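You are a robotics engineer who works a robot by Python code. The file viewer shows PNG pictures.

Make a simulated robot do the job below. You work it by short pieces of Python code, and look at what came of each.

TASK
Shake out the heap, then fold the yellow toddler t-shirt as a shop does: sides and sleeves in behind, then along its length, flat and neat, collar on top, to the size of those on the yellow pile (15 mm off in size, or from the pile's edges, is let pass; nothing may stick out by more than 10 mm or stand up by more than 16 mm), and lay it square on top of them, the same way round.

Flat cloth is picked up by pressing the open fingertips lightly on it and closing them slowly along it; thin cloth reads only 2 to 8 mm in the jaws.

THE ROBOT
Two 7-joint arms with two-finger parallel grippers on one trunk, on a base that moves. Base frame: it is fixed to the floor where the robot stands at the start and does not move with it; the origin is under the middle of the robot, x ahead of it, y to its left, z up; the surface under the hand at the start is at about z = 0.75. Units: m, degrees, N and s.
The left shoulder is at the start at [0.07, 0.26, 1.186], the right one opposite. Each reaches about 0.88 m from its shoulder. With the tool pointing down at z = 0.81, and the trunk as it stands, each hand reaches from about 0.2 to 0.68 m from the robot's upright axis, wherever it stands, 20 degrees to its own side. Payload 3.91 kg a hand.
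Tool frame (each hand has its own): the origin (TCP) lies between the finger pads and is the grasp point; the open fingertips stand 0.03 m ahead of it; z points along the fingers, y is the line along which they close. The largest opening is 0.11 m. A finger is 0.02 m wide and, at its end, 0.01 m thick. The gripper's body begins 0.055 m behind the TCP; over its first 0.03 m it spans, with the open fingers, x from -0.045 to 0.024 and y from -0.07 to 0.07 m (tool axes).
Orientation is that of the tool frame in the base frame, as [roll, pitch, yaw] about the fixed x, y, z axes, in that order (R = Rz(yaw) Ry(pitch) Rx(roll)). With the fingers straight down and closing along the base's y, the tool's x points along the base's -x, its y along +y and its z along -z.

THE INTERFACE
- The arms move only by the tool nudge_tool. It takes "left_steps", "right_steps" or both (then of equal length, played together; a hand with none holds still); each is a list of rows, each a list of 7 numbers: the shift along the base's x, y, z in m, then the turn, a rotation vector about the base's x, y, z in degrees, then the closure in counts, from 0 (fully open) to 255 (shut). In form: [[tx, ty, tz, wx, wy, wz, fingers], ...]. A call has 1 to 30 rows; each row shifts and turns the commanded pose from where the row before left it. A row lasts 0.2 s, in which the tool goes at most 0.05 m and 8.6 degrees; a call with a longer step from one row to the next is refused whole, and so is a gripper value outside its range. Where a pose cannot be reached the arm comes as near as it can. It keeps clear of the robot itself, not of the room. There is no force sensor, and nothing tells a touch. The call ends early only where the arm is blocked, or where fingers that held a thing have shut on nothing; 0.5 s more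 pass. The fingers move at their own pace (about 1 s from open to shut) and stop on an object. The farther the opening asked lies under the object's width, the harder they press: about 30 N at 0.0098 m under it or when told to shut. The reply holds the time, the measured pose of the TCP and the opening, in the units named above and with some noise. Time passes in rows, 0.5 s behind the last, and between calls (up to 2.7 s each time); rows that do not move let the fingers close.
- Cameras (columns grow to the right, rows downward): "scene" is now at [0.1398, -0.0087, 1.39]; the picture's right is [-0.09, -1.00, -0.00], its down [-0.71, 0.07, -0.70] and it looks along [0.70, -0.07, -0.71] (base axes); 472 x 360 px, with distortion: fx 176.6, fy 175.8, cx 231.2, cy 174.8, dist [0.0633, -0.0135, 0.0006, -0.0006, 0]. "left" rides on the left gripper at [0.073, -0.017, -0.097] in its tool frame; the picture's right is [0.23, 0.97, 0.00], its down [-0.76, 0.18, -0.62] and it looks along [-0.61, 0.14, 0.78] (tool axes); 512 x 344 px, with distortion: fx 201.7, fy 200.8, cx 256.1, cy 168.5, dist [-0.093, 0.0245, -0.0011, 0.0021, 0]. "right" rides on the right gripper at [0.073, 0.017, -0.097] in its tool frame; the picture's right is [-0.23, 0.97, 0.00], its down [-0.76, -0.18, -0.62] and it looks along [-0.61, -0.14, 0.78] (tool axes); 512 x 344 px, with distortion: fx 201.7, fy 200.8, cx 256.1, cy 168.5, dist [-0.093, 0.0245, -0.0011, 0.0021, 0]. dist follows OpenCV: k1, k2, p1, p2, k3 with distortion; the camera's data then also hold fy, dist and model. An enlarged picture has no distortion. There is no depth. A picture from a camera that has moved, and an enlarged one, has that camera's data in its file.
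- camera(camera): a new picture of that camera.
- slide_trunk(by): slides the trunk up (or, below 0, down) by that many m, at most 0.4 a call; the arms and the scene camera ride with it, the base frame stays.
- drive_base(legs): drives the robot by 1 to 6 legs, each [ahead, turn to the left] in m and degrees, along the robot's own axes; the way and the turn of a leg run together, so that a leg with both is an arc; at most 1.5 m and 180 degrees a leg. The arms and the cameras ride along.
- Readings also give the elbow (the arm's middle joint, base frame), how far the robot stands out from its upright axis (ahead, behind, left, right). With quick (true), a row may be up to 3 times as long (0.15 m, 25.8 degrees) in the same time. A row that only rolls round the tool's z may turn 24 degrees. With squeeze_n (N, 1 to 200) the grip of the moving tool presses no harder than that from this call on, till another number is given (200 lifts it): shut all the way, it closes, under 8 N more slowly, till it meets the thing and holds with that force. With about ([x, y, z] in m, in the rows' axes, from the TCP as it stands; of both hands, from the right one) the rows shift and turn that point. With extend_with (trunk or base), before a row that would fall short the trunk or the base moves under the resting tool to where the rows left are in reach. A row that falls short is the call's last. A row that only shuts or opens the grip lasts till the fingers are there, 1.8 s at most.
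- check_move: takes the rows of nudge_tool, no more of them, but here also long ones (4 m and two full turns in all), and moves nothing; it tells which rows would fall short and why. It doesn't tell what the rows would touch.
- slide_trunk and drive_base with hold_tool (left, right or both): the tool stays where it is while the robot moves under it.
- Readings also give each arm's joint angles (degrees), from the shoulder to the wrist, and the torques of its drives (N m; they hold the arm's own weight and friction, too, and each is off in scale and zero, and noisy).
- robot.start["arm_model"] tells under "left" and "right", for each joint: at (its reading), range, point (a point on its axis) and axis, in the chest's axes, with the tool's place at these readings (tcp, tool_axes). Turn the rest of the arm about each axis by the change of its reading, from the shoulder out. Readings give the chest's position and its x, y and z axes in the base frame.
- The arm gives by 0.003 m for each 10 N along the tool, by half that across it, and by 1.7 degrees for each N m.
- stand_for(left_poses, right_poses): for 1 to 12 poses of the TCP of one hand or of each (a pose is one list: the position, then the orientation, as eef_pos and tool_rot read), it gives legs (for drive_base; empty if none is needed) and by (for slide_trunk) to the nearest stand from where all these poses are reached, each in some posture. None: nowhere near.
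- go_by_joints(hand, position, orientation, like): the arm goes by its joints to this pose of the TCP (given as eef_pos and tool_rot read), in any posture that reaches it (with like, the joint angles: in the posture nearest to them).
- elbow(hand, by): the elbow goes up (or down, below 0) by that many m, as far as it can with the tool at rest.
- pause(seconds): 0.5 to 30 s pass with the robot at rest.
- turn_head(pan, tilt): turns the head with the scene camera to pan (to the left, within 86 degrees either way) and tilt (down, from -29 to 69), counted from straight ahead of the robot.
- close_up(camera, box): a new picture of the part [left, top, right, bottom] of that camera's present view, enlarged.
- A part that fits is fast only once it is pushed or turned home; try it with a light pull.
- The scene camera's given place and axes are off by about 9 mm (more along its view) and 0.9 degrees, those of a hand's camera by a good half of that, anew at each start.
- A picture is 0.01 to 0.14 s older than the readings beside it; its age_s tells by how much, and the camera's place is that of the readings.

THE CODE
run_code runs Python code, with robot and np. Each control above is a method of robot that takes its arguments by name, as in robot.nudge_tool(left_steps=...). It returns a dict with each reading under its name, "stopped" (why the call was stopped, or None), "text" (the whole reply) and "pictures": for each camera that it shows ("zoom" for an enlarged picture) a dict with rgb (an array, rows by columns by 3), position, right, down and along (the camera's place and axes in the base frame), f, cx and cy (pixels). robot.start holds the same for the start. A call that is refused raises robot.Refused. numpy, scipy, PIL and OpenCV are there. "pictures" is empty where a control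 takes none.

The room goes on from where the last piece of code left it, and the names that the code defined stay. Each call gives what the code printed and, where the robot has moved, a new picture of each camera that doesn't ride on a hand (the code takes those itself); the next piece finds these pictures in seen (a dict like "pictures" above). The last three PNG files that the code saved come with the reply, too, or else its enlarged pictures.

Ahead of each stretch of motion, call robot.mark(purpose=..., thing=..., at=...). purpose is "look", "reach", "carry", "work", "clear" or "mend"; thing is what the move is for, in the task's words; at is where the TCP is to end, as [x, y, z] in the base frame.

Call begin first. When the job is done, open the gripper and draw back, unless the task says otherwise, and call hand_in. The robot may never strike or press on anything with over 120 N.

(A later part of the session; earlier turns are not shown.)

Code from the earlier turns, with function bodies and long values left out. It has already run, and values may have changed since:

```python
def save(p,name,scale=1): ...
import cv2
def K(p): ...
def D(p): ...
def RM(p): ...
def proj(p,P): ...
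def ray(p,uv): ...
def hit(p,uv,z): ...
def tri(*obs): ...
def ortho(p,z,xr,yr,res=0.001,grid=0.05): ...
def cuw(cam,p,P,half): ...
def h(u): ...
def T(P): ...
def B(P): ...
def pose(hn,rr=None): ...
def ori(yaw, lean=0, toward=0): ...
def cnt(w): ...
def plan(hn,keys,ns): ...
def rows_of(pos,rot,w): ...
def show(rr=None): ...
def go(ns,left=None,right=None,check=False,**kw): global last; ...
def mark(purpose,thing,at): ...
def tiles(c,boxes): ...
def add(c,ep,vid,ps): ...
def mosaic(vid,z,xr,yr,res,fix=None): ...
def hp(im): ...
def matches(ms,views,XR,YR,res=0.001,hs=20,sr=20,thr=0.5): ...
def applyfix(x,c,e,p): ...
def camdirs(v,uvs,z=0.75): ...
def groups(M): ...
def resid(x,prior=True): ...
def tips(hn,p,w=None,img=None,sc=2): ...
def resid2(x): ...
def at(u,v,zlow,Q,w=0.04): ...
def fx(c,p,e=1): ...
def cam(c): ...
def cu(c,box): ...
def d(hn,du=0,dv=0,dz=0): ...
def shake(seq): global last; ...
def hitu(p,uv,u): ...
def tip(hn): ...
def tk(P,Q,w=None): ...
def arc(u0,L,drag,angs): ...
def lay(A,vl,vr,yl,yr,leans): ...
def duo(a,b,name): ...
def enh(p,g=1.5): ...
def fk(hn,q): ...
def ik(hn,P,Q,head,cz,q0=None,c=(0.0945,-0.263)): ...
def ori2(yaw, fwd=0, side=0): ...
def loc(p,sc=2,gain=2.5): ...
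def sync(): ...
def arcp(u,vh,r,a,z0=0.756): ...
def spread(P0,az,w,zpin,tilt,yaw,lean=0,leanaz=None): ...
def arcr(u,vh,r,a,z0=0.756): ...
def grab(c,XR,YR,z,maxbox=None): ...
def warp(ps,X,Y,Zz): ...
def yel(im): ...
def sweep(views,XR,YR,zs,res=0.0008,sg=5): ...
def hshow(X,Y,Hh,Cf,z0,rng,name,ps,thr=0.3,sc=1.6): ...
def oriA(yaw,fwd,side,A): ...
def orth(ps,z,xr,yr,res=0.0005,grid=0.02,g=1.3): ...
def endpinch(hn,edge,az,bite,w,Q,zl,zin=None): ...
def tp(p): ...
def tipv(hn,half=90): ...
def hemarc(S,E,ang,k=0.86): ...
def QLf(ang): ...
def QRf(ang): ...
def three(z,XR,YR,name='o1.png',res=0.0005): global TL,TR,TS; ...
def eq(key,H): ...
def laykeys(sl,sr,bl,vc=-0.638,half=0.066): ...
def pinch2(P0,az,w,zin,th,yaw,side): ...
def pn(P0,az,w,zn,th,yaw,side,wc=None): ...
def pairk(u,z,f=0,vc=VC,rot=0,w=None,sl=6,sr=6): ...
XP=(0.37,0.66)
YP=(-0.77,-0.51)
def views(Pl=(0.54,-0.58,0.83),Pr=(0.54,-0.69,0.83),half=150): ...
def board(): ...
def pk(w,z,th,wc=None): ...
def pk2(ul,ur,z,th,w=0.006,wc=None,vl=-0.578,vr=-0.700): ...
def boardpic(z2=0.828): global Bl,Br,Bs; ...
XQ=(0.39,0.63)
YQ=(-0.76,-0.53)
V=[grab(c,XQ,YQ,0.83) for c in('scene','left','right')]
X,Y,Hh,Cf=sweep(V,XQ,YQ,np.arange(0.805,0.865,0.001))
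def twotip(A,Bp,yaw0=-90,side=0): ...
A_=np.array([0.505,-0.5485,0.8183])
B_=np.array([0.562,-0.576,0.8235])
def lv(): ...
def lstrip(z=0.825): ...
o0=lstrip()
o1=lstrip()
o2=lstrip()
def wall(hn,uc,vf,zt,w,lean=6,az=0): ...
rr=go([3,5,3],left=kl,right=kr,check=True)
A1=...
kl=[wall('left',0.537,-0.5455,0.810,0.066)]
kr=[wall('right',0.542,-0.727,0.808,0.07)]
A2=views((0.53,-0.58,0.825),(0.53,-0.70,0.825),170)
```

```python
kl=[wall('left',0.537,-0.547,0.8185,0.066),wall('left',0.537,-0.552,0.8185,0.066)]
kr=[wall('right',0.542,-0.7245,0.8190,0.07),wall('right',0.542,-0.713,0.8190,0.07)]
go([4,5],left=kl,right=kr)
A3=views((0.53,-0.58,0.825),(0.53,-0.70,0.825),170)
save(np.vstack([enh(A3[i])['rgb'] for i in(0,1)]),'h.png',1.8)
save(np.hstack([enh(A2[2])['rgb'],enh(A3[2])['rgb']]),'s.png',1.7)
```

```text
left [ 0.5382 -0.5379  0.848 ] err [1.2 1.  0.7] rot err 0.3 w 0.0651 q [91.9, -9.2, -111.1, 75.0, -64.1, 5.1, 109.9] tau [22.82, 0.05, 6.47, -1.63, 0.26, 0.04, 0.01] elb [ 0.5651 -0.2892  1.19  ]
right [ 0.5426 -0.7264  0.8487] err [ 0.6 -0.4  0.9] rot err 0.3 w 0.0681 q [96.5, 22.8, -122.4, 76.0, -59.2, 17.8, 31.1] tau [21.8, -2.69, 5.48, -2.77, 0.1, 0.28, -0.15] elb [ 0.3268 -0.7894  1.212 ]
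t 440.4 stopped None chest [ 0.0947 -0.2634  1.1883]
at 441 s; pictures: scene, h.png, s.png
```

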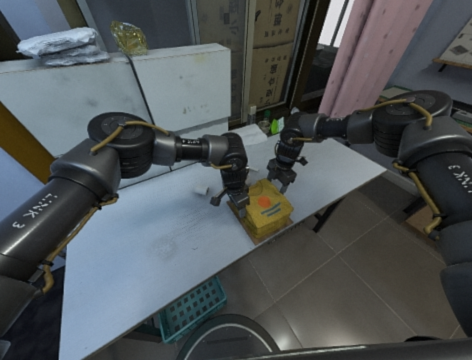

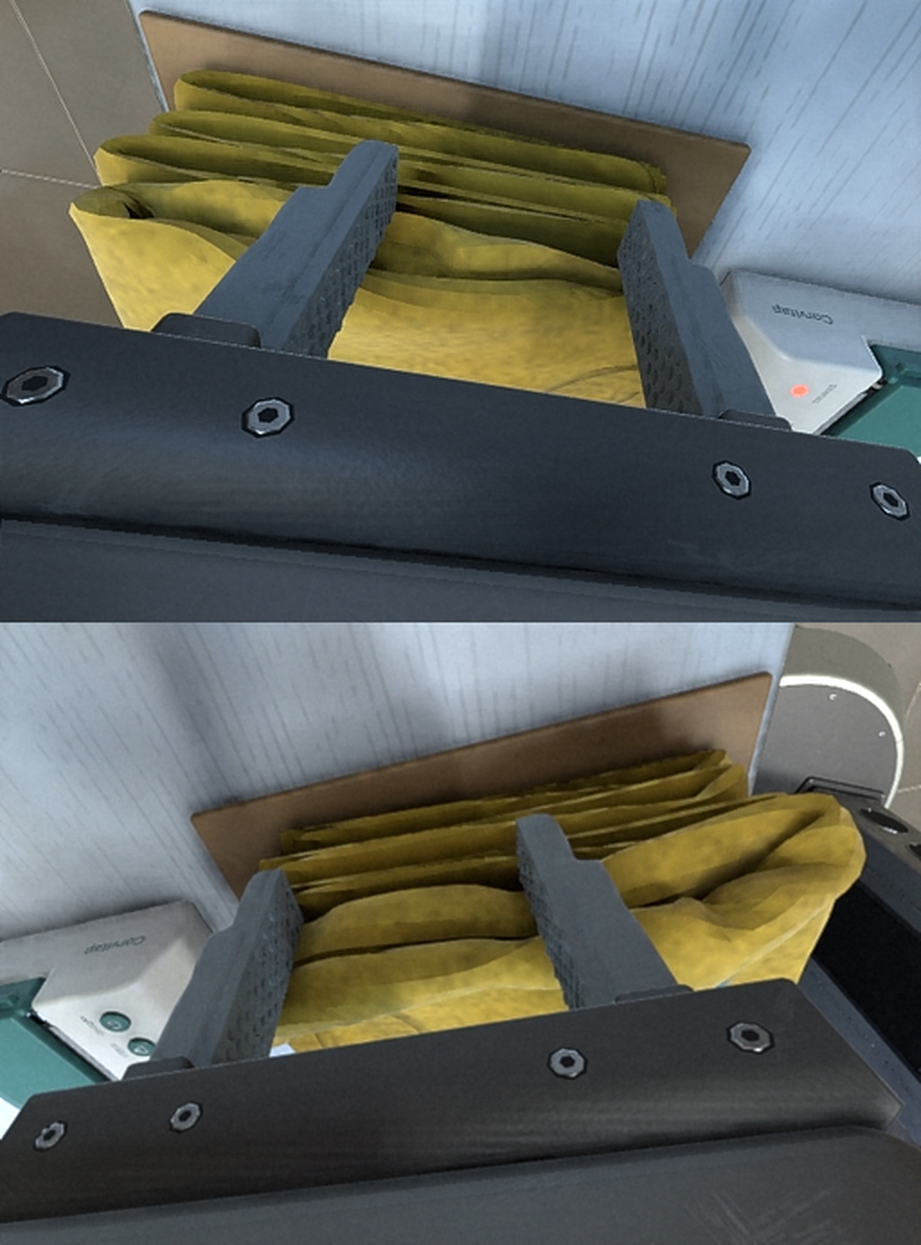

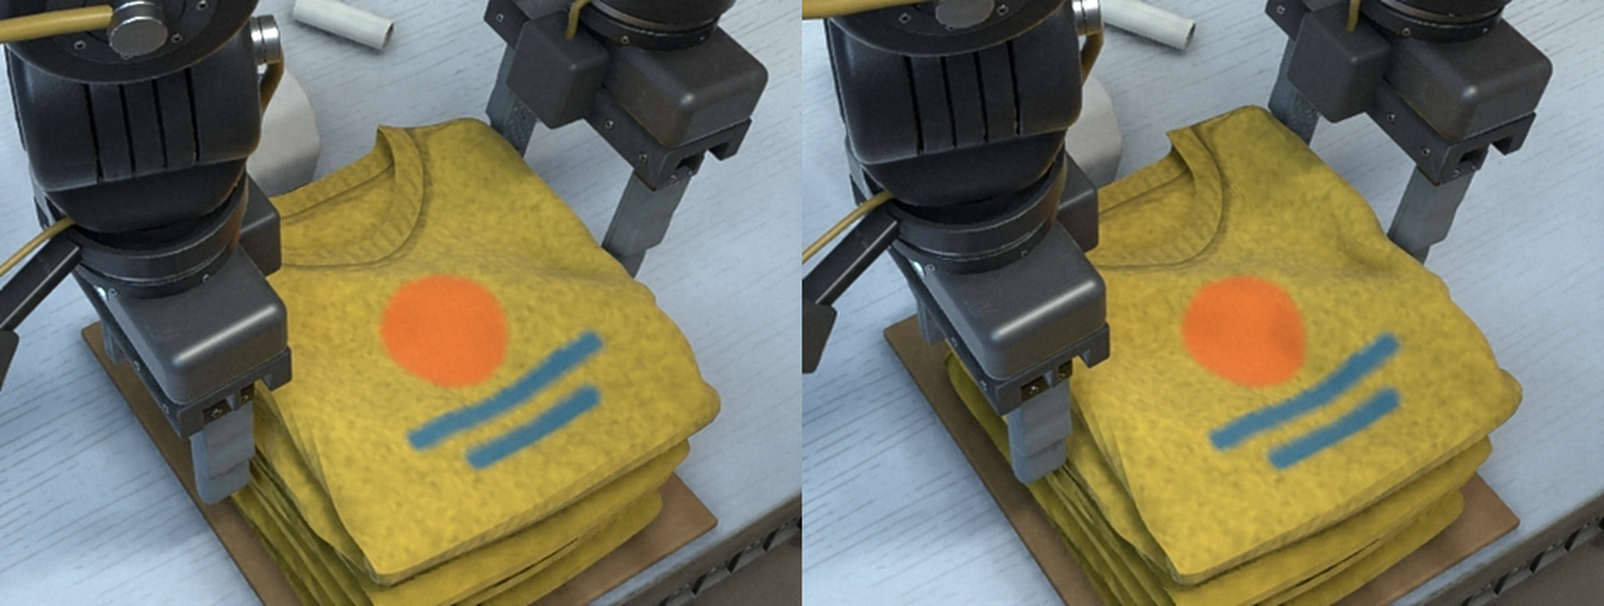

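```python
QL=ori2(-90,-3,-10); QR=ori2(90,-3,8)
kl=[wall('left',0.537,-0.538,0.822,0.066),wall('left',0.545,-0.536,0.86,0.06),(at(0.56,-0.535,0.905,QL,0.05),QL,0.05)]
kr=[wall('right',0.542,-0.742,0.822,0.07),wall('right',0.55,-0.745,0.86,0.06),(at(0.56,-0.745,0.905,QR,0.05),QR,0.05)]
mark('clear','sides of the yellow t-shirt',kl[-1][0])
go([4,3,3],left=kl,right=kr)
def survey():
    global A1,V,X,Y,Hh,Cf
    three(0.830,XP,YP,'o1.png')
    A1=views((0.52,-0.60,0.83),(0.52,-0.67,0.83),130)
    im=np.vstack([enh(A1[i])['rgb'] for i in(0,1)]); im2=cv2.resize(enh(A1[2])['rgb'],None,fx=688/360,fy=688/360,interpolation=cv2.INTER_CUBIC)
    save(np.hstack([im,im2[:688]]),'h.png',1.3)
    X,Y,Hh,Cf=sweep([TS,TL,TR],XQ,YQ,np.arange(0.805,0.87,0.001))
    hshow(X,Y,Hh,Cf,0.815,0.045,'hm.png',TS,sc=2.2)
survey()
```

```text
left [ 0.5627 -0.5288  0.9387] err [1.1 1.  0.8] rot err 0.3 w 0.0499 q [100.0, -2.1, -105.0, 80.3, -65.8, 12.3, 109.2] tau [22.59, -0.89, 6.84, -1.72, 0.66, 0.02, 0.03] elb [ 0.5874 -0.2498  1.247 ]
right [ 0.5627 -0.7488  0.9387] err [1.1 0.4 0.9] rot err 0.2 w 0.0499 q [104.7, 19.0, -125.2, 65.6, -67.2, 33.2, 23.0] tau [23.17, -1.67, 5.16, -3.71, -0.25, 0.15, -0.06] elb [ 0.3367 -0.7675  1.265 ]
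t 443.0 stopped None chest [ 0.095  -0.2635  1.1893]
Traceback (most recent call last):
  File "code157", line 14, in <module>
    survey()
    ~~~~~~^^
  File "code157", line 11, in survey
    save(np.hstack([im,im2[:688]]),'h.png',1.3)
         ~~~~~~~~~^^^^^^^^^^^^^^^^
ValueError: all the input array dimensions except for the concatenation axis must match exactly, but along dimension 0, the array at index 0 has size 692 and the array at index 1 has size 682
at 443 s; pictures: scene, o1.png
```

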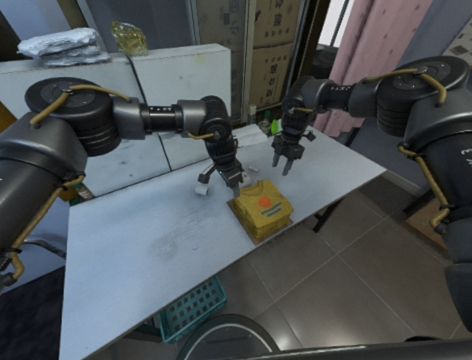

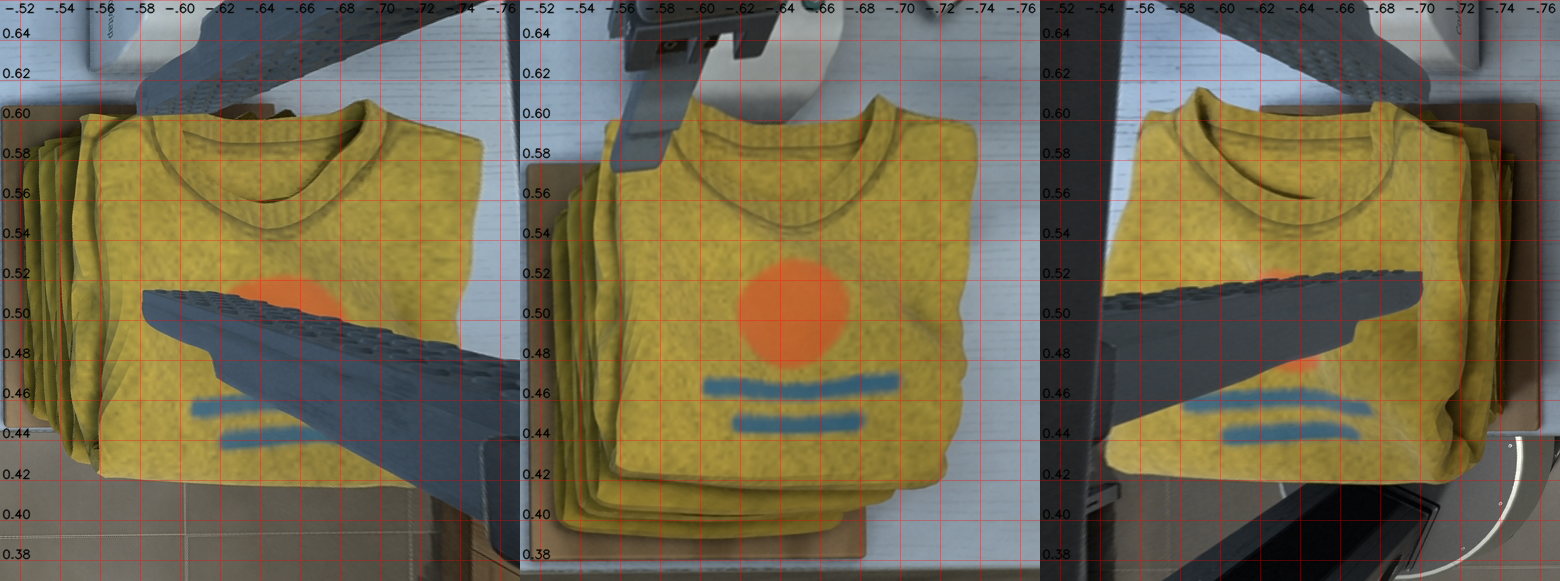

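```python
def survey():
    global A1,V,X,Y,Hh,Cf
    three(0.830,XP,YP,'o1.png')
    A1=views((0.52,-0.60,0.83),(0.52,-0.67,0.83),130)
    im=np.vstack([enh(A1[i])['rgb'] for i in(0,1)]); s_=enh(A1[2])['rgb']; im2=cv2.resize(s_,(int(s_.shape[1]*im.shape[0]/s_.shape[0]),im.shape[0]),interpolation=cv2.INTER_CUBIC)
    save(np.hstack([im,im2]),'h.png',1.3)
    X,Y,Hh,Cf=sweep([TS,TL,TR],XQ,YQ,np.arange(0.805,0.87,0.001))
    hshow(X,Y,Hh,Cf,0.815,0.045,'hm.png',TS,sc=2.2)
survey()
```

```text
at 443 s; pictures: o1.png, h.png, hm.png
```

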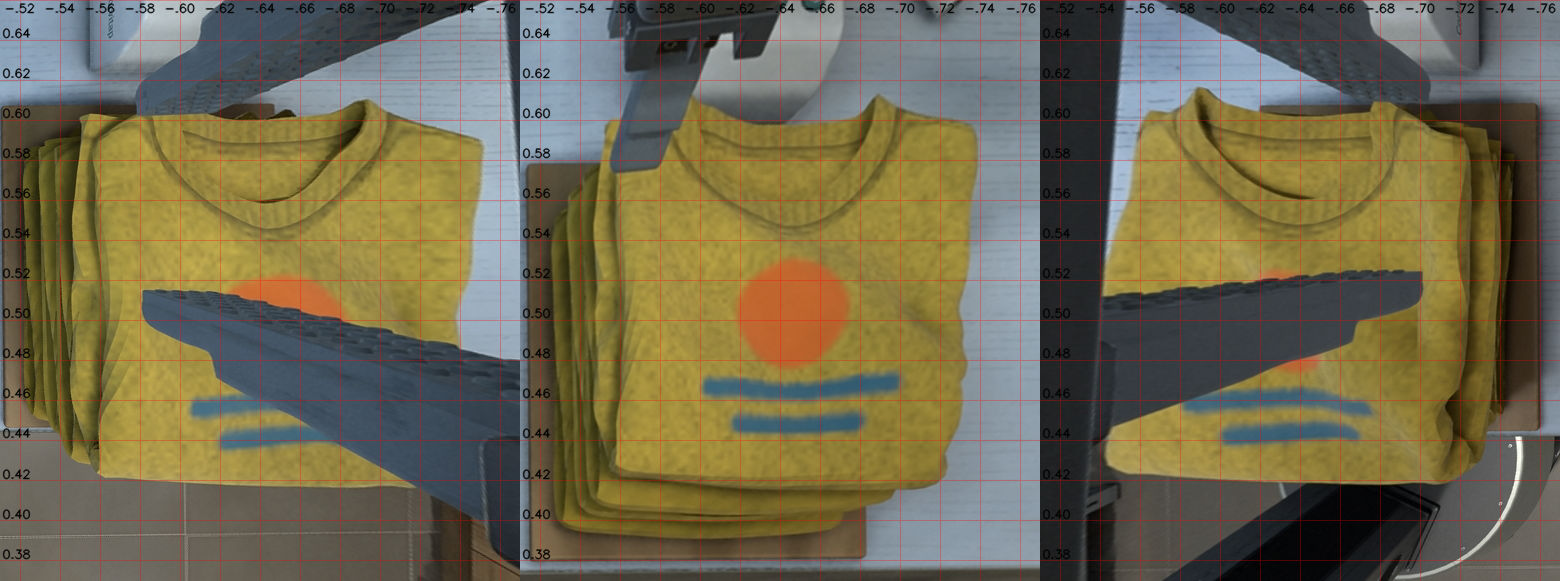

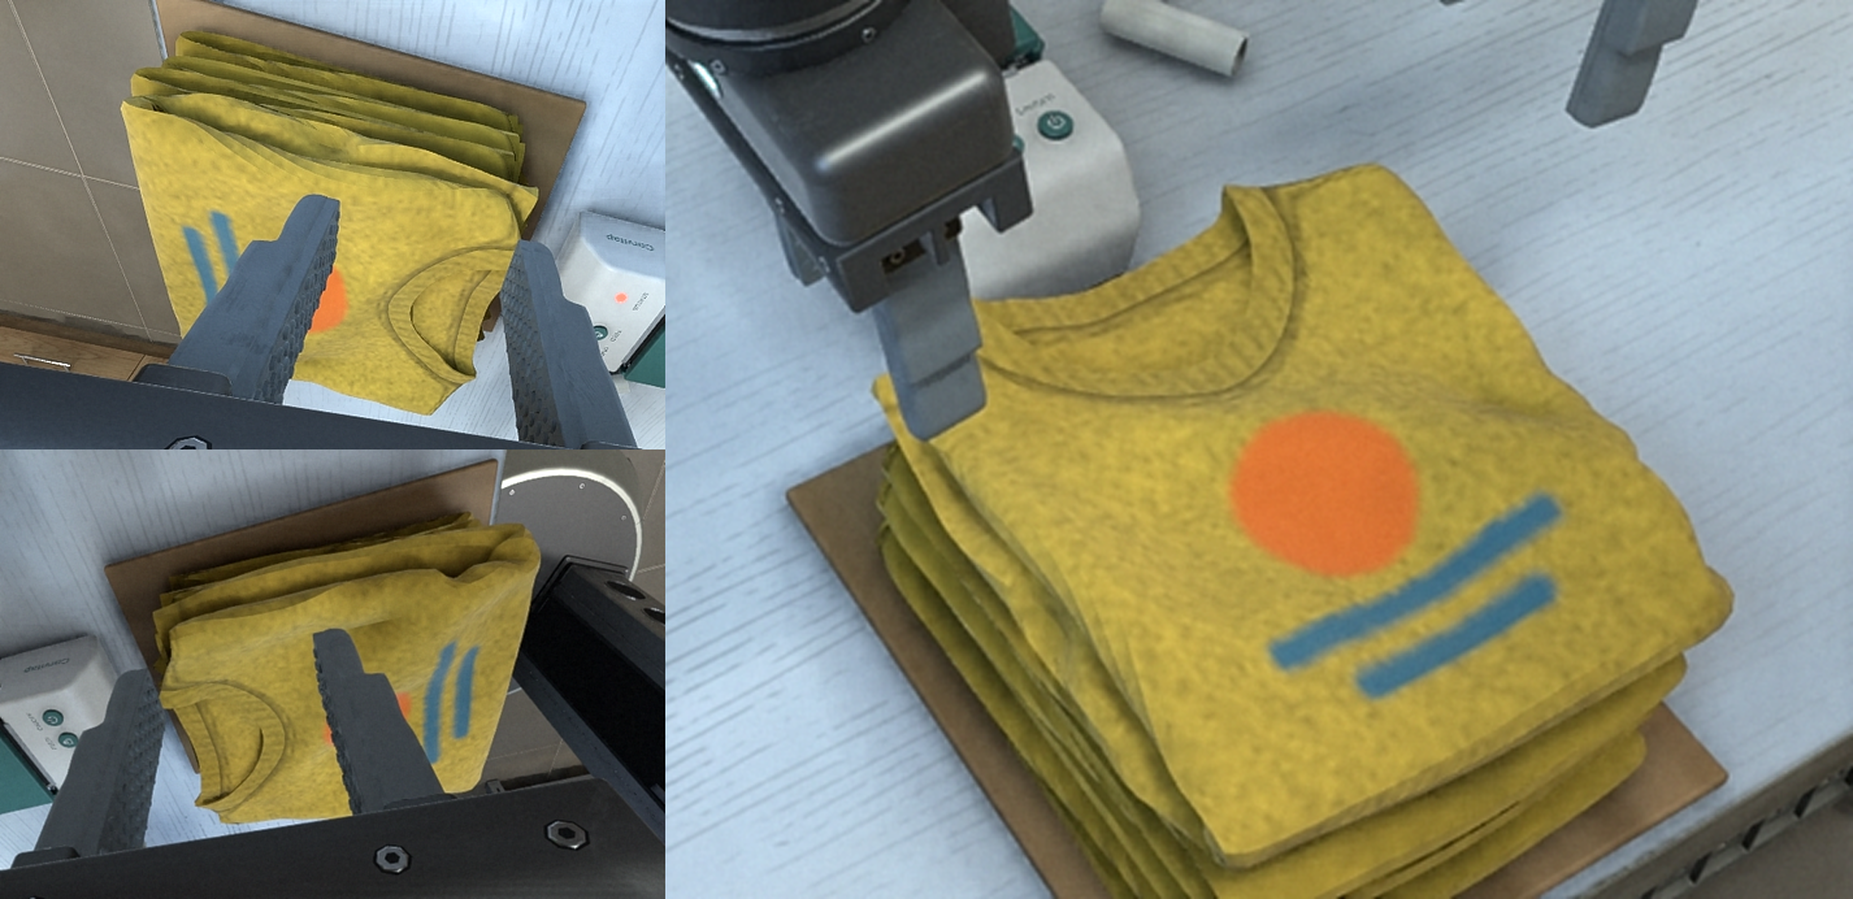

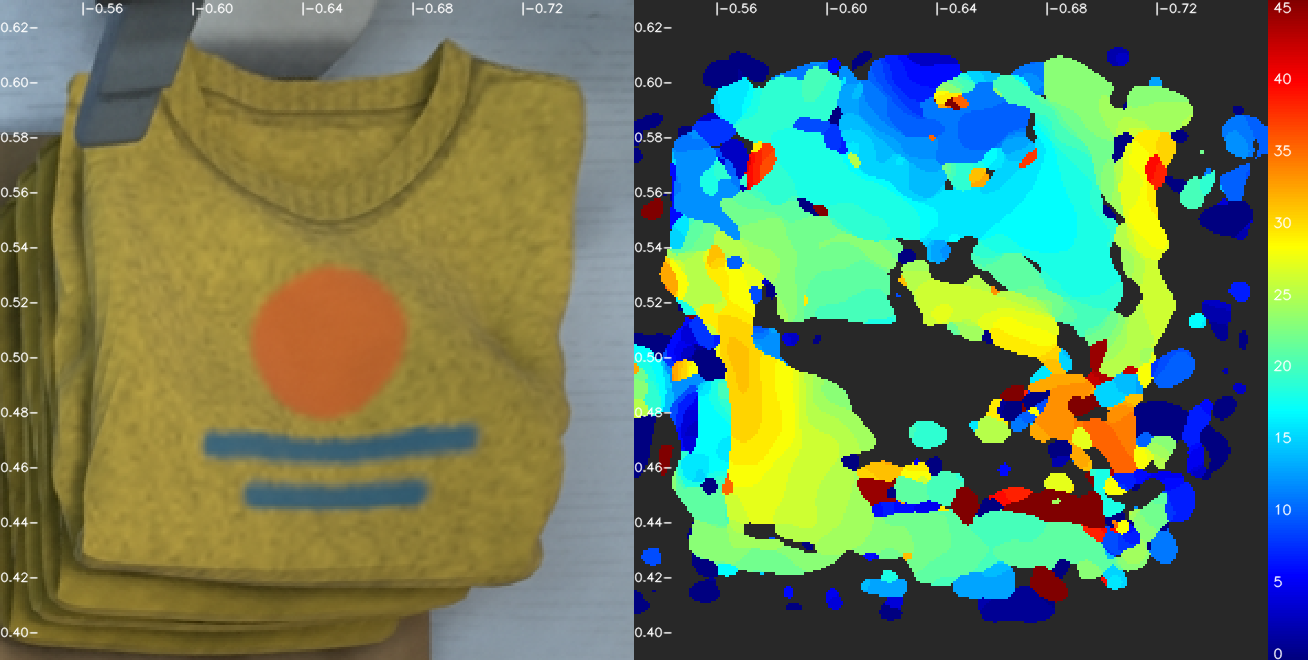

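```python
AL=np.array([0.446,-0.577,0.8240]); AR=np.array([0.440,-0.694,0.8240])
def st(s,dz=0.0,dvl=0.0,dvr=0.0,hb=0.0055):
    return twotip(AL+[0,0,dz],AL+[s,dvl,dz+hb],-90,-6),twotip(AR+[0,0,dz],AR+[s,dvr,dz+hb],90,6)
K_=[st(0.026,0.04,hb=0.004),st(0.026,0,hb=0.004),st(0.056,0,0.001)]
kl=[k[0] for k in K_]; kr=[k[1] for k in K_]
Kx=st(0.108,0,0.003)
rr=go([7,4,5,8],left=kl+[Kx[0]],right=kr+[Kx[1]],check=True)
if 'every row' in rr['text']:
    mark('work','yellow t-shirt on the pile (smooth the front flat)',Kx[0][0])
    go([7,4],left=kl[:2],right=kr[:2])
    three(0.830,XP,YP,'o0.png')
    go([5],left=kl[2:],right=kr[2:])
    three(0.830,XP,YP,'o1.png')
```

```text
left max step 0.023 2.2
right max step 0.025 2.1
every row is in reach
left [ 0.4551 -0.5731  0.8579] err [0.6 0.8 2.4] rot err 0.4 w 0.017 q [93.8, -21.4, -111.1, 78.6, -68.6, -2.5, 125.9] tau [18.31, 0.4, 5.52, -2.05, 0.21, -0.33, 0.08] elb [ 0.5091 -0.3464  1.201 ]
right [ 0.449  -0.6974  0.8575] err [ 0.6 -0.3  2. ] rot err 0.2 w 0.0175 q [98.7, 39.0, -120.1, 109.9, -54.3, -3.5, 44.3] tau [16.48, -3.19, 5.74, -0.27, 0.18, 0.25, -0.14] elb [ 0.2435 -0.8551  1.221 ]
t 445.5 stopped None chest [ 0.0944 -0.2632  1.1896]
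left [ 0.4708 -0.5728  0.8585] err [-0.3  0.6  2.1] rot err 0.3 w 0.0474 q [93.4, -19.0, -110.6, 76.5, -67.2, 0.3, 122.2] tau [18.5, -0.14, 5.53, -1.13, -0.05, -0.36, 0.05] elb [ 0.5205 -0.3368  1.199 ]
right [ 0.4654 -0.6972  0.8586] err [ 0.3 -0.1  2.2] rot err 0.3 w 0.0469 q [98.7, 35.4, -119.8, 104.6, -56.4, 1.1, 43.4] tau [17.34, -1.96, 6.06, -0.51, 0.13, 0.05, -0.13] elb [ 0.2634 -0.8416  1.223 ]
t 447.7 stopped None chest [ 0.0943 -0.2632  1.1894]
at 448 s; pictures: scene, o0.png, o1.png
```

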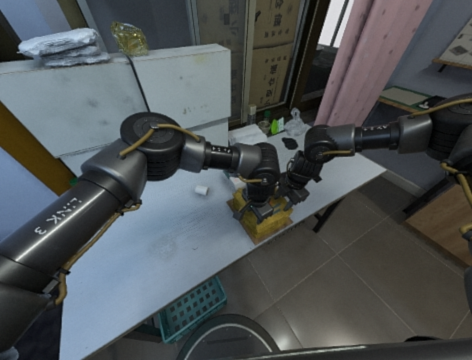

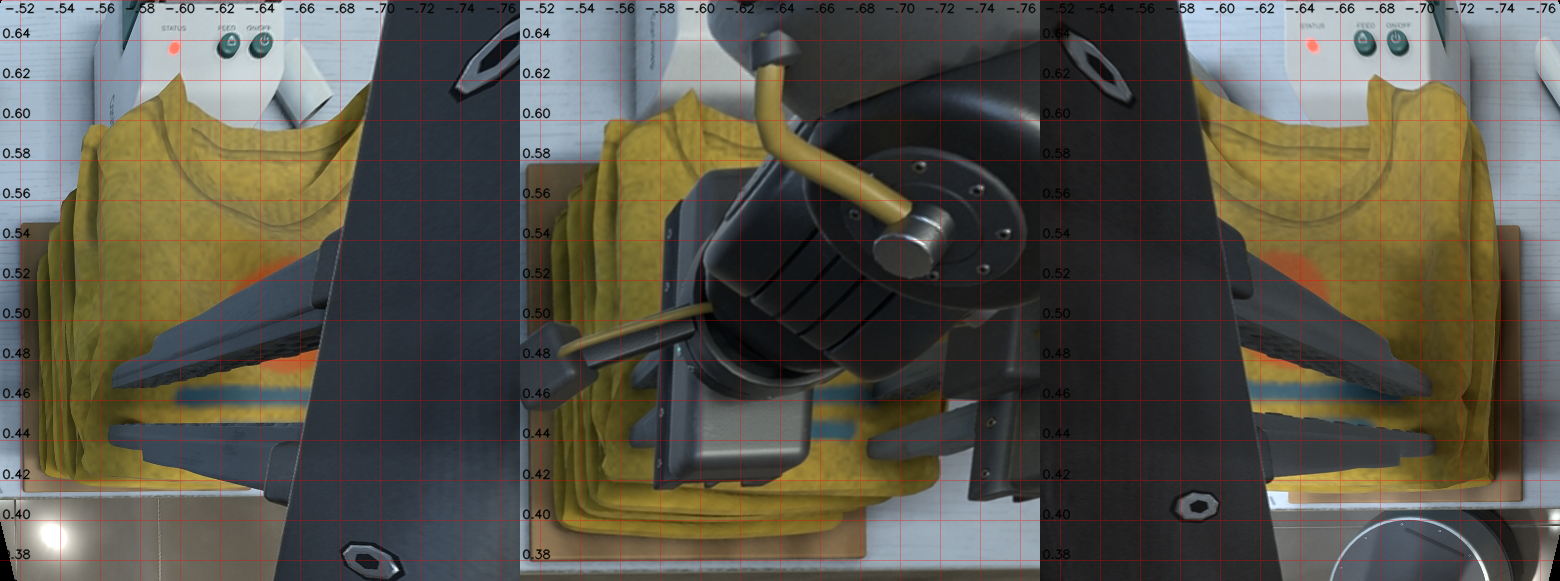

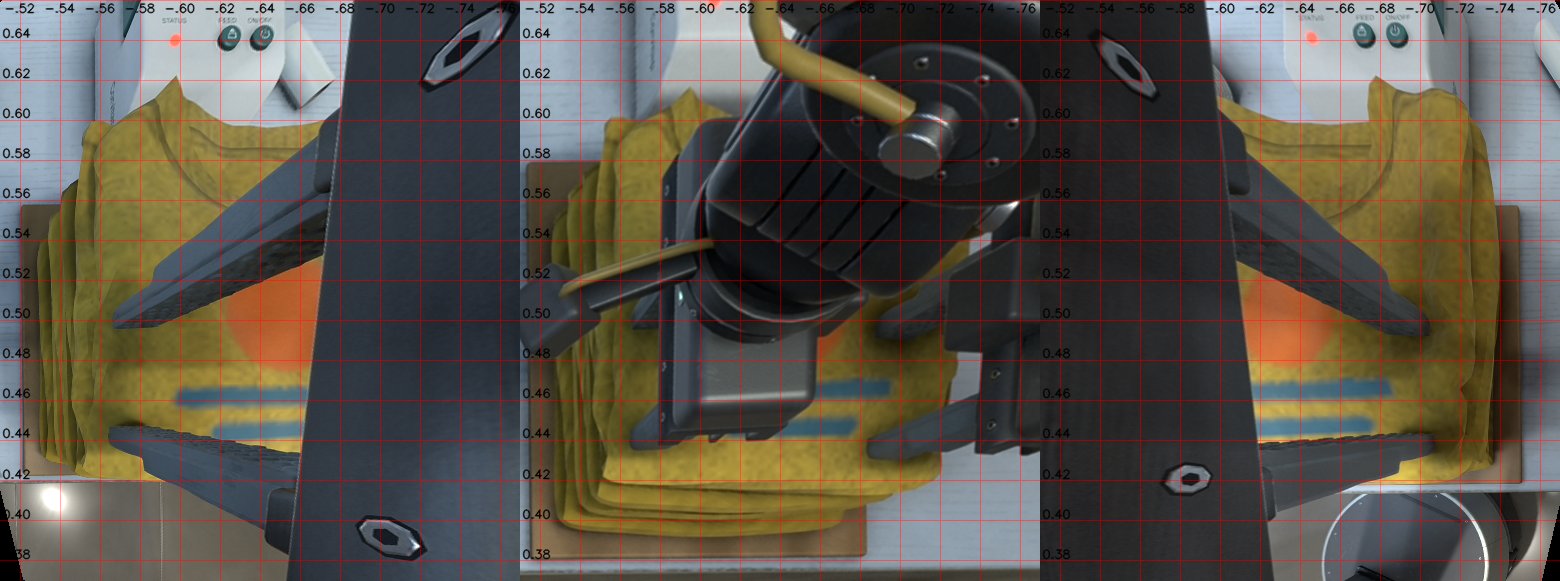

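```python
K_=[st(0.112,0,0.002,0.0)]
go([8],left=[K_[0][0]],right=[K_[0][1]])
XR2=(0.40,0.63);YR2=(-0.76,-0.66)
def rstrip(z=0.825): return orth(grab('right',XR2,YR2,z),z,XR2,YR2,res=0.0003,grid=0.01)
l0=lstrip(); r0=rstrip()
K_=[st(0.112,0,0.002,0.0,hb=0.0012),st(0.112,0,0.003,0.010,hb=0.0012)]
go([2,5],left=[k[0] for k in K_],right=[k[1] for k in K_])
l1=lstrip(); r1=rstrip()
save(np.hstack([l0,l1,r0,r1]),'o1.png',1.25)
A1=views((0.52,-0.60,0.83),(0.52,-0.67,0.83),170)
save(np.vstack([enh(A1[i])['rgb'] for i in(0,1)]),'h.png',1.8)
```

```text
left [ 0.4999 -0.5727  0.8578] err [-0.5  0.2  1.3] rot err 0.2 w 0.1033 q [92.9, -16.8, -111.0, 71.8, -65.7, 4.4, 115.9] tau [20.81, 0.79, 5.77, -1.57, 0.14, -0.37, 0.05] elb [ 0.532  -0.3262  1.196 ]
right [ 0.4953 -0.6971  0.8579] err [0.8 0.  1.4] rot err 0.3 w 0.1033 q [98.0, 30.0, -119.5, 95.0, -58.3, 7.7, 40.8] tau [19.54, -2.88, 6.14, -1.61, 0.28, 0.04, -0.08] elb [ 0.2913 -0.821   1.222 ]
t 449.9 stopped None chest [ 0.0944 -0.2632  1.1894]
left [ 0.5017 -0.5721  0.8565] err [0.1 0.3 2.1] rot err 0.3 w 0.1033 q [92.4, -15.8, -110.5, 71.2, -65.1, 5.8, 114.5] tau [21.05, 0.19, 5.55, -0.74, -0.14, -0.22, 0.11] elb [ 0.5366 -0.3218  1.193 ]
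right [ 0.4961 -0.6921  0.8558] err [0.2 0.1 1.4] rot err 0.2 w 0.1033 q [98.1, 27.9, -120.3, 93.2, -59.2, 10.0, 35.8] tau [19.79, -3.03, 6.37, -0.97, 0.25, 0.23, -0.1] elb [ 0.3027 -0.8114  1.223 ]
t 451.9 stopped None chest [ 0.094  -0.2633  1.1894]
at 452 s; pictures: scene, o1.png, h.png
```

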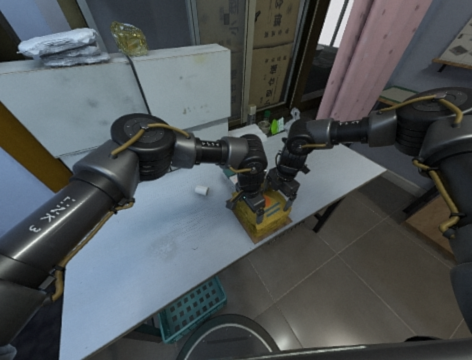

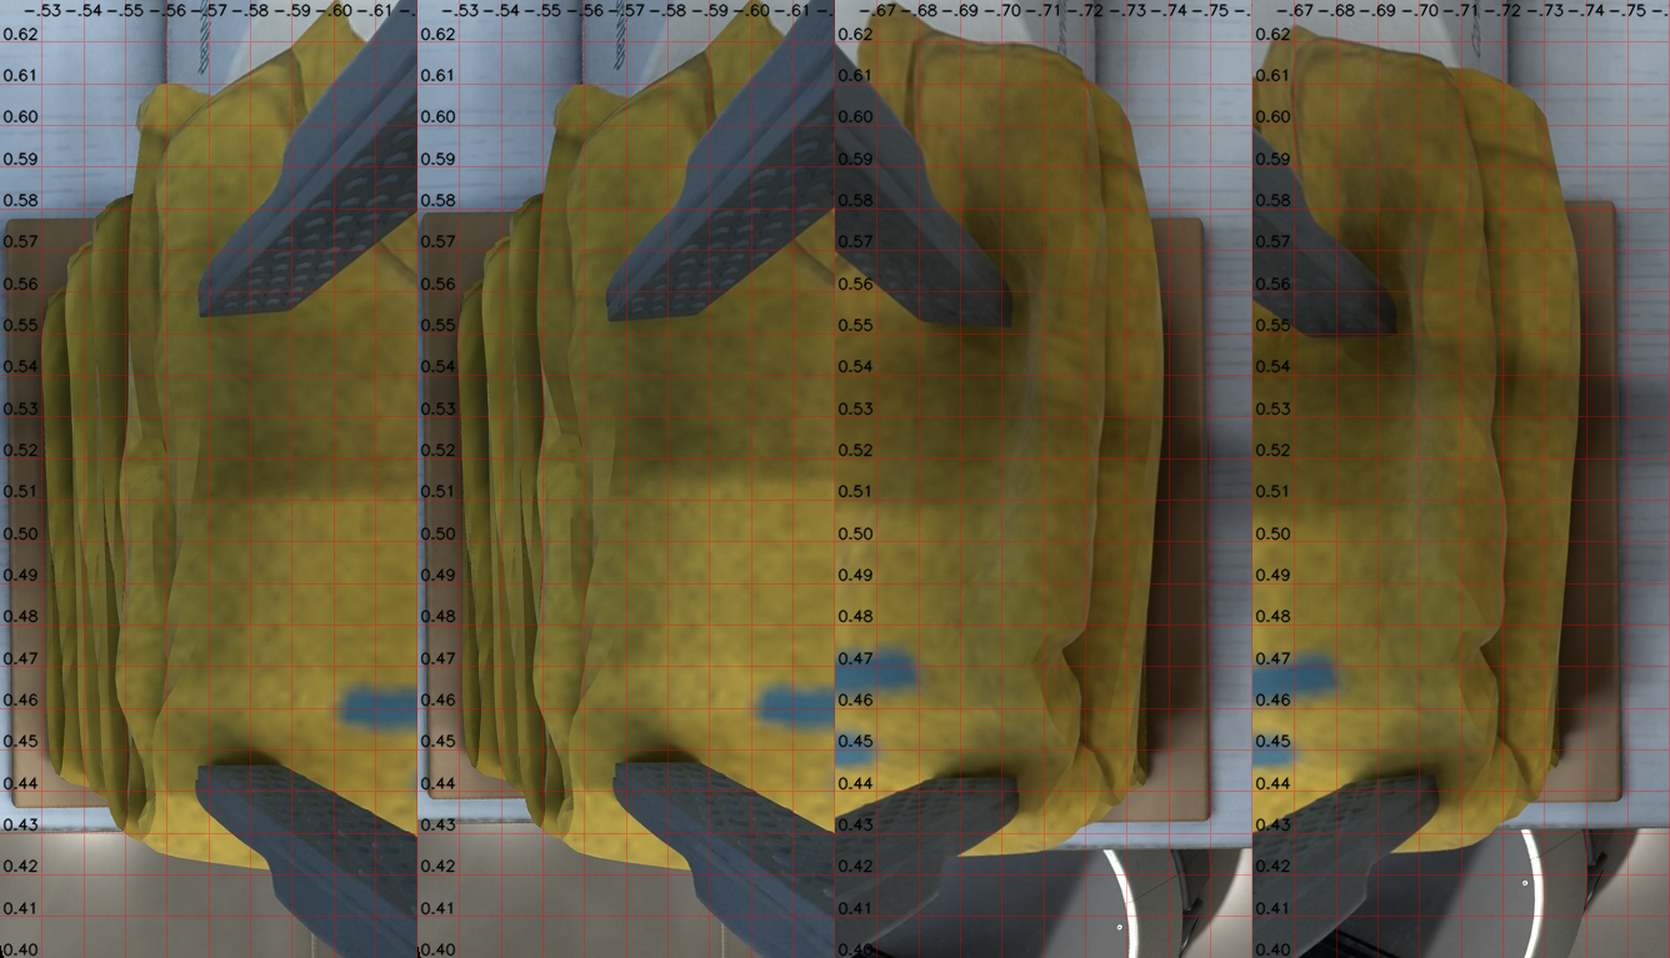

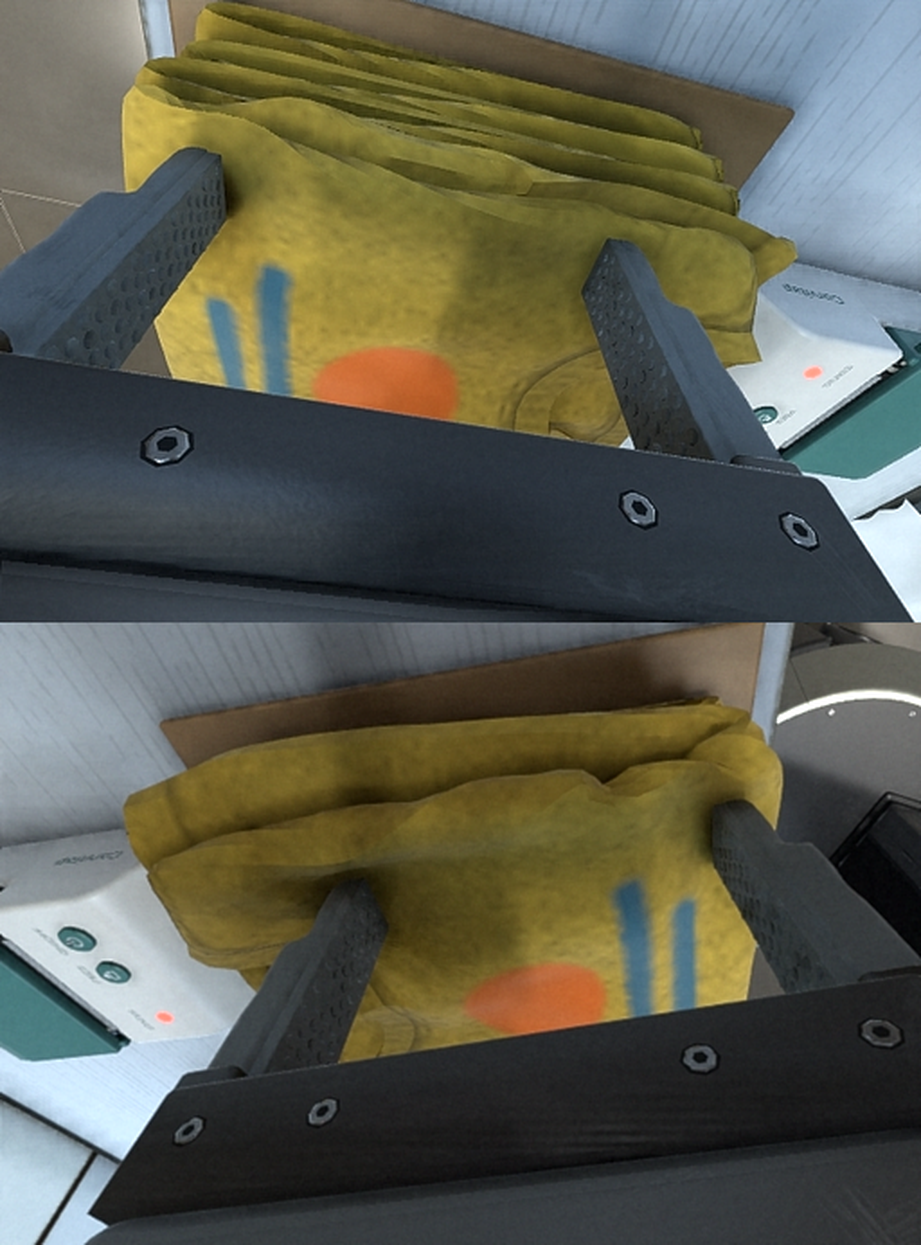

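```python
kr=[twotip(AR+[0,0,0.0003],AR+[0.112,0.010,-0.0022],90,6),twotip(AR+[0,0,0.0003],AR+[0.112,0.018,-0.0022],90,6)]
go([2,5],right=kr)
l2=lstrip(); r2=rstrip()
save(np.hstack([l1,l2,r1,r2]),'o1.png',1.25)
A1=views((0.52,-0.60,0.83),(0.52,-0.67,0.83),170)
save(np.vstack([enh(A1[i])['rgb'] for i in(0,1)]),'h.png',1.8)
```

```text
left [ 0.5017 -0.5719  0.8566] err [0.2 0.5 2.2] rot err 0.3 w 0.1033 q [92.4, -15.8, -110.6, 71.3, -65.1, 5.7, 114.6] tau [20.56, -0.92, 6.08, -0.67, 0.1, -0.14, -0.11] elb [ 0.5366 -0.3218  1.193 ]
right [ 0.498  -0.6883  0.8555] err [ 0.9 -0.3  2.6] rot err 0.5 w 0.1033 q [98.2, 25.8, -121.0, 91.2, -60.4, 12.2, 32.1] tau [18.3, -3.84, 5.36, -0.31, 0.23, 0.62, -0.26] elb [ 0.3119 -0.8026  1.224 ]
t 453.7 stopped None chest [ 0.0939 -0.2633  1.1894]
at 456 s; pictures: scene, o1.png, h.png
```

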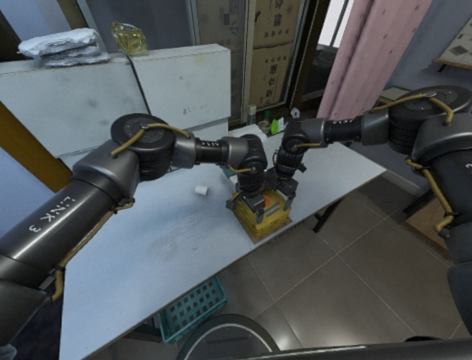

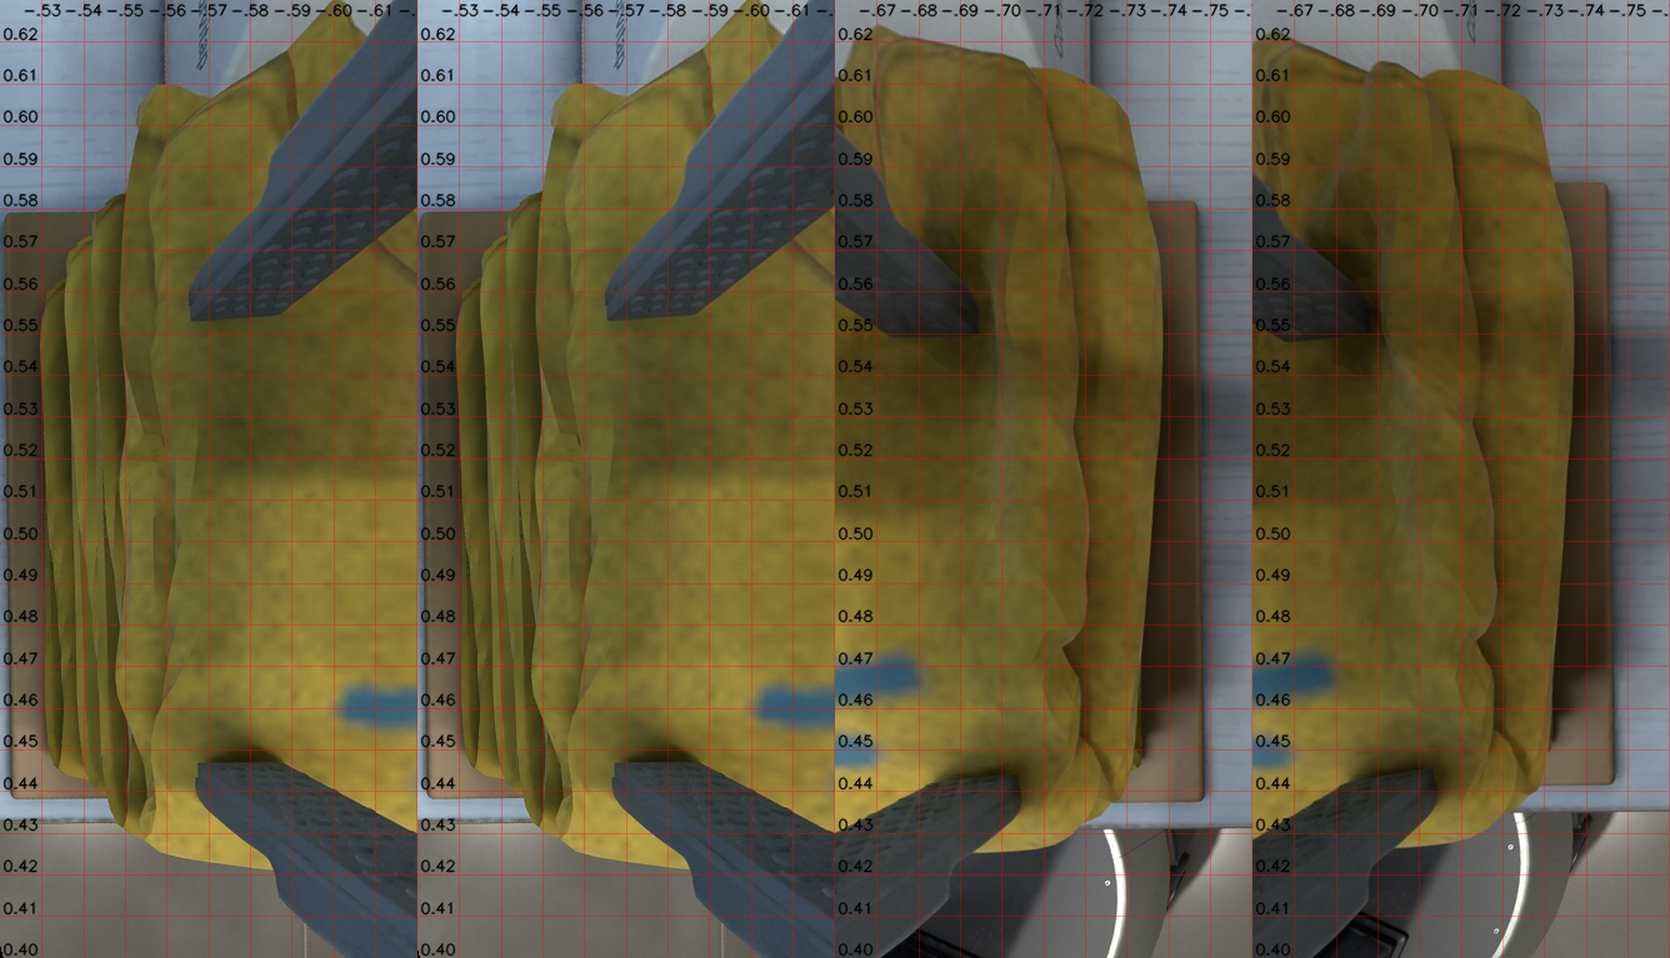

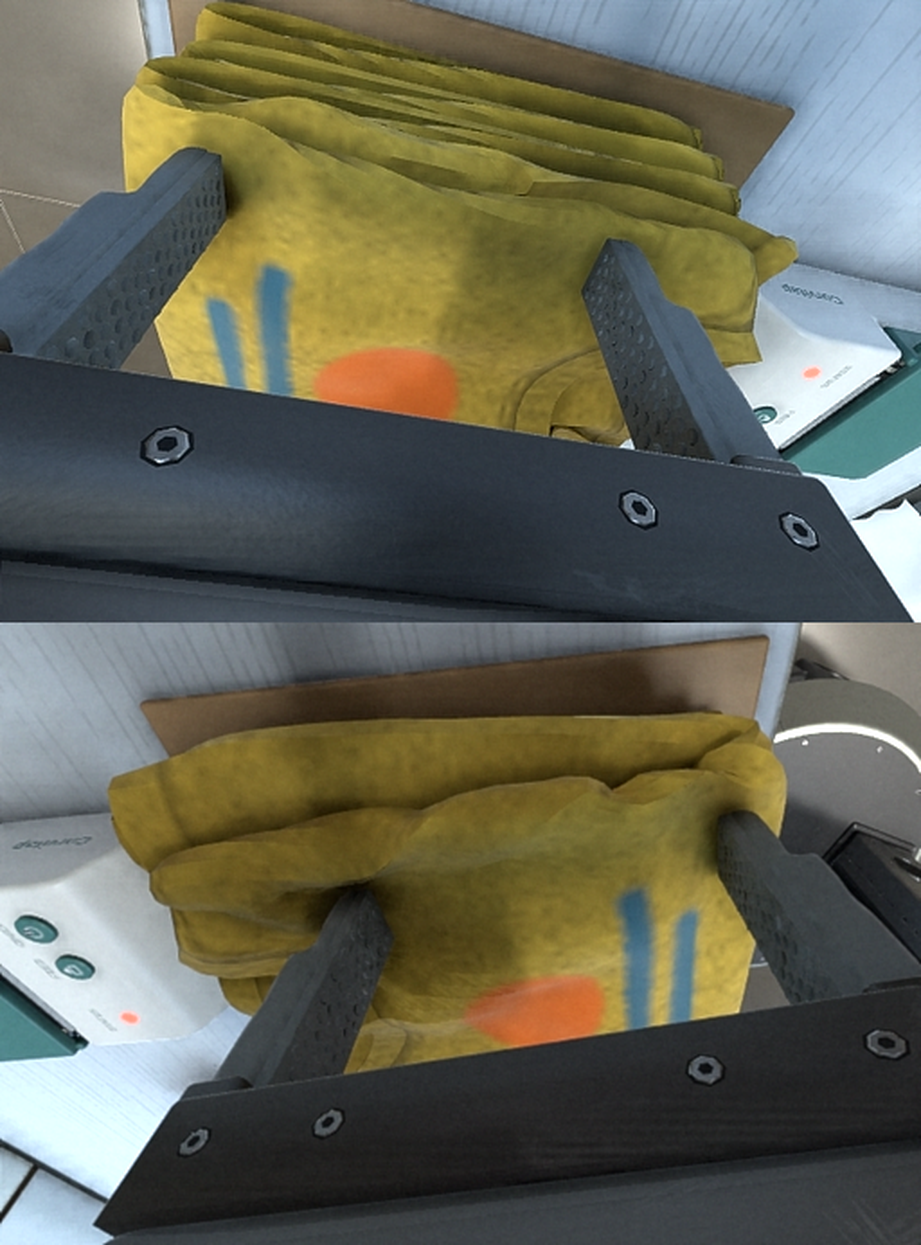

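```python
kr=[(d('right',0,-0.004,0.034),None,None),wall('right',0.548,-0.748,0.855,0.056,0),wall('right',0.548,-0.745,0.828,0.056,0),wall('right',0.548,-0.721,0.826,0.056,0),wall('right',0.548,-0.716,0.8190,0.056,0)]
ns=[3,6,3,4,3]
rr=go(ns+[4],right=kr+[wall('right',0.548,-0.697,0.819,0.056,0)],check=True)
if 'every row' in rr['text']:
    mark('mend','right edge of the yellow t-shirt (roll its under flap in)',kr[-1][0])
    go(ns[:3],right=kr[:3])
    B0=views((0.52,-0.60,0.83),(0.53,-0.71,0.825),150); r3=rstrip()
    go(ns[3:],right=kr[3:])
    B1=views((0.52,-0.60,0.83),(0.53,-0.71,0.825),150); r4=rstrip()
    save(np.hstack([r3,r4]),'o1.png',1.25)
    save(np.vstack([enh(B0[1])['rgb'],enh(B1[1])['rgb']]),'h.png',1.8)
```

```text
right max step 0.018 2.3
every row is in reach
left [ 0.502  -0.5718  0.8565] err [0.4 0.6 2.1] rot err 0.3 w 0.1033 q [92.4, -15.8, -110.5, 71.3, -65.1, 5.8, 114.6] tau [19.48, -0.37, 5.16, -1.17, 0.05, -0.2, -0.01] elb [ 0.5366 -0.3218  1.193 ]
right [ 0.5488 -0.7551  0.859 ] err [ 0.8 -0.1  1. ] rot err 0.2 w 0.0566 q [97.9, 21.5, -124.3, 73.1, -61.8, 15.8, 28.7] tau [22.15, -2.44, 5.24, -2.67, -0.04, 0.05, -0.07] elb [ 0.3316 -0.783   1.221 ]
t 458.7 stopped None chest [ 0.0944 -0.2634  1.1889]
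left [ 0.5019 -0.5718  0.8565] err [0.3 0.6 2.1] rot err 0.4 w 0.1033 q [92.7, -15.7, -110.3, 71.5, -65.3, 5.9, 114.7] tau [19.9, -0.63, 5.36, -0.65, 0.21, -0.18, -0.06] elb [ 0.5366 -0.3218  1.192 ]
right [ 0.5486 -0.7263  0.8507] err [ 0.6 -0.3  1.7] rot err 0.2 w 0.0554 q [98.0, 19.8, -124.7, 76.9, -60.4, 14.2, 33.9] tau [21.17, -1.89, 5.01, -2.06, -0.04, 0.28, -0.09] elb [ 0.3388 -0.7748  1.22  ]
t 460.7 stopped None chest [ 0.0942 -0.2633  1.1862]
at 461 s; pictures: scene, o1.png, h.png
```

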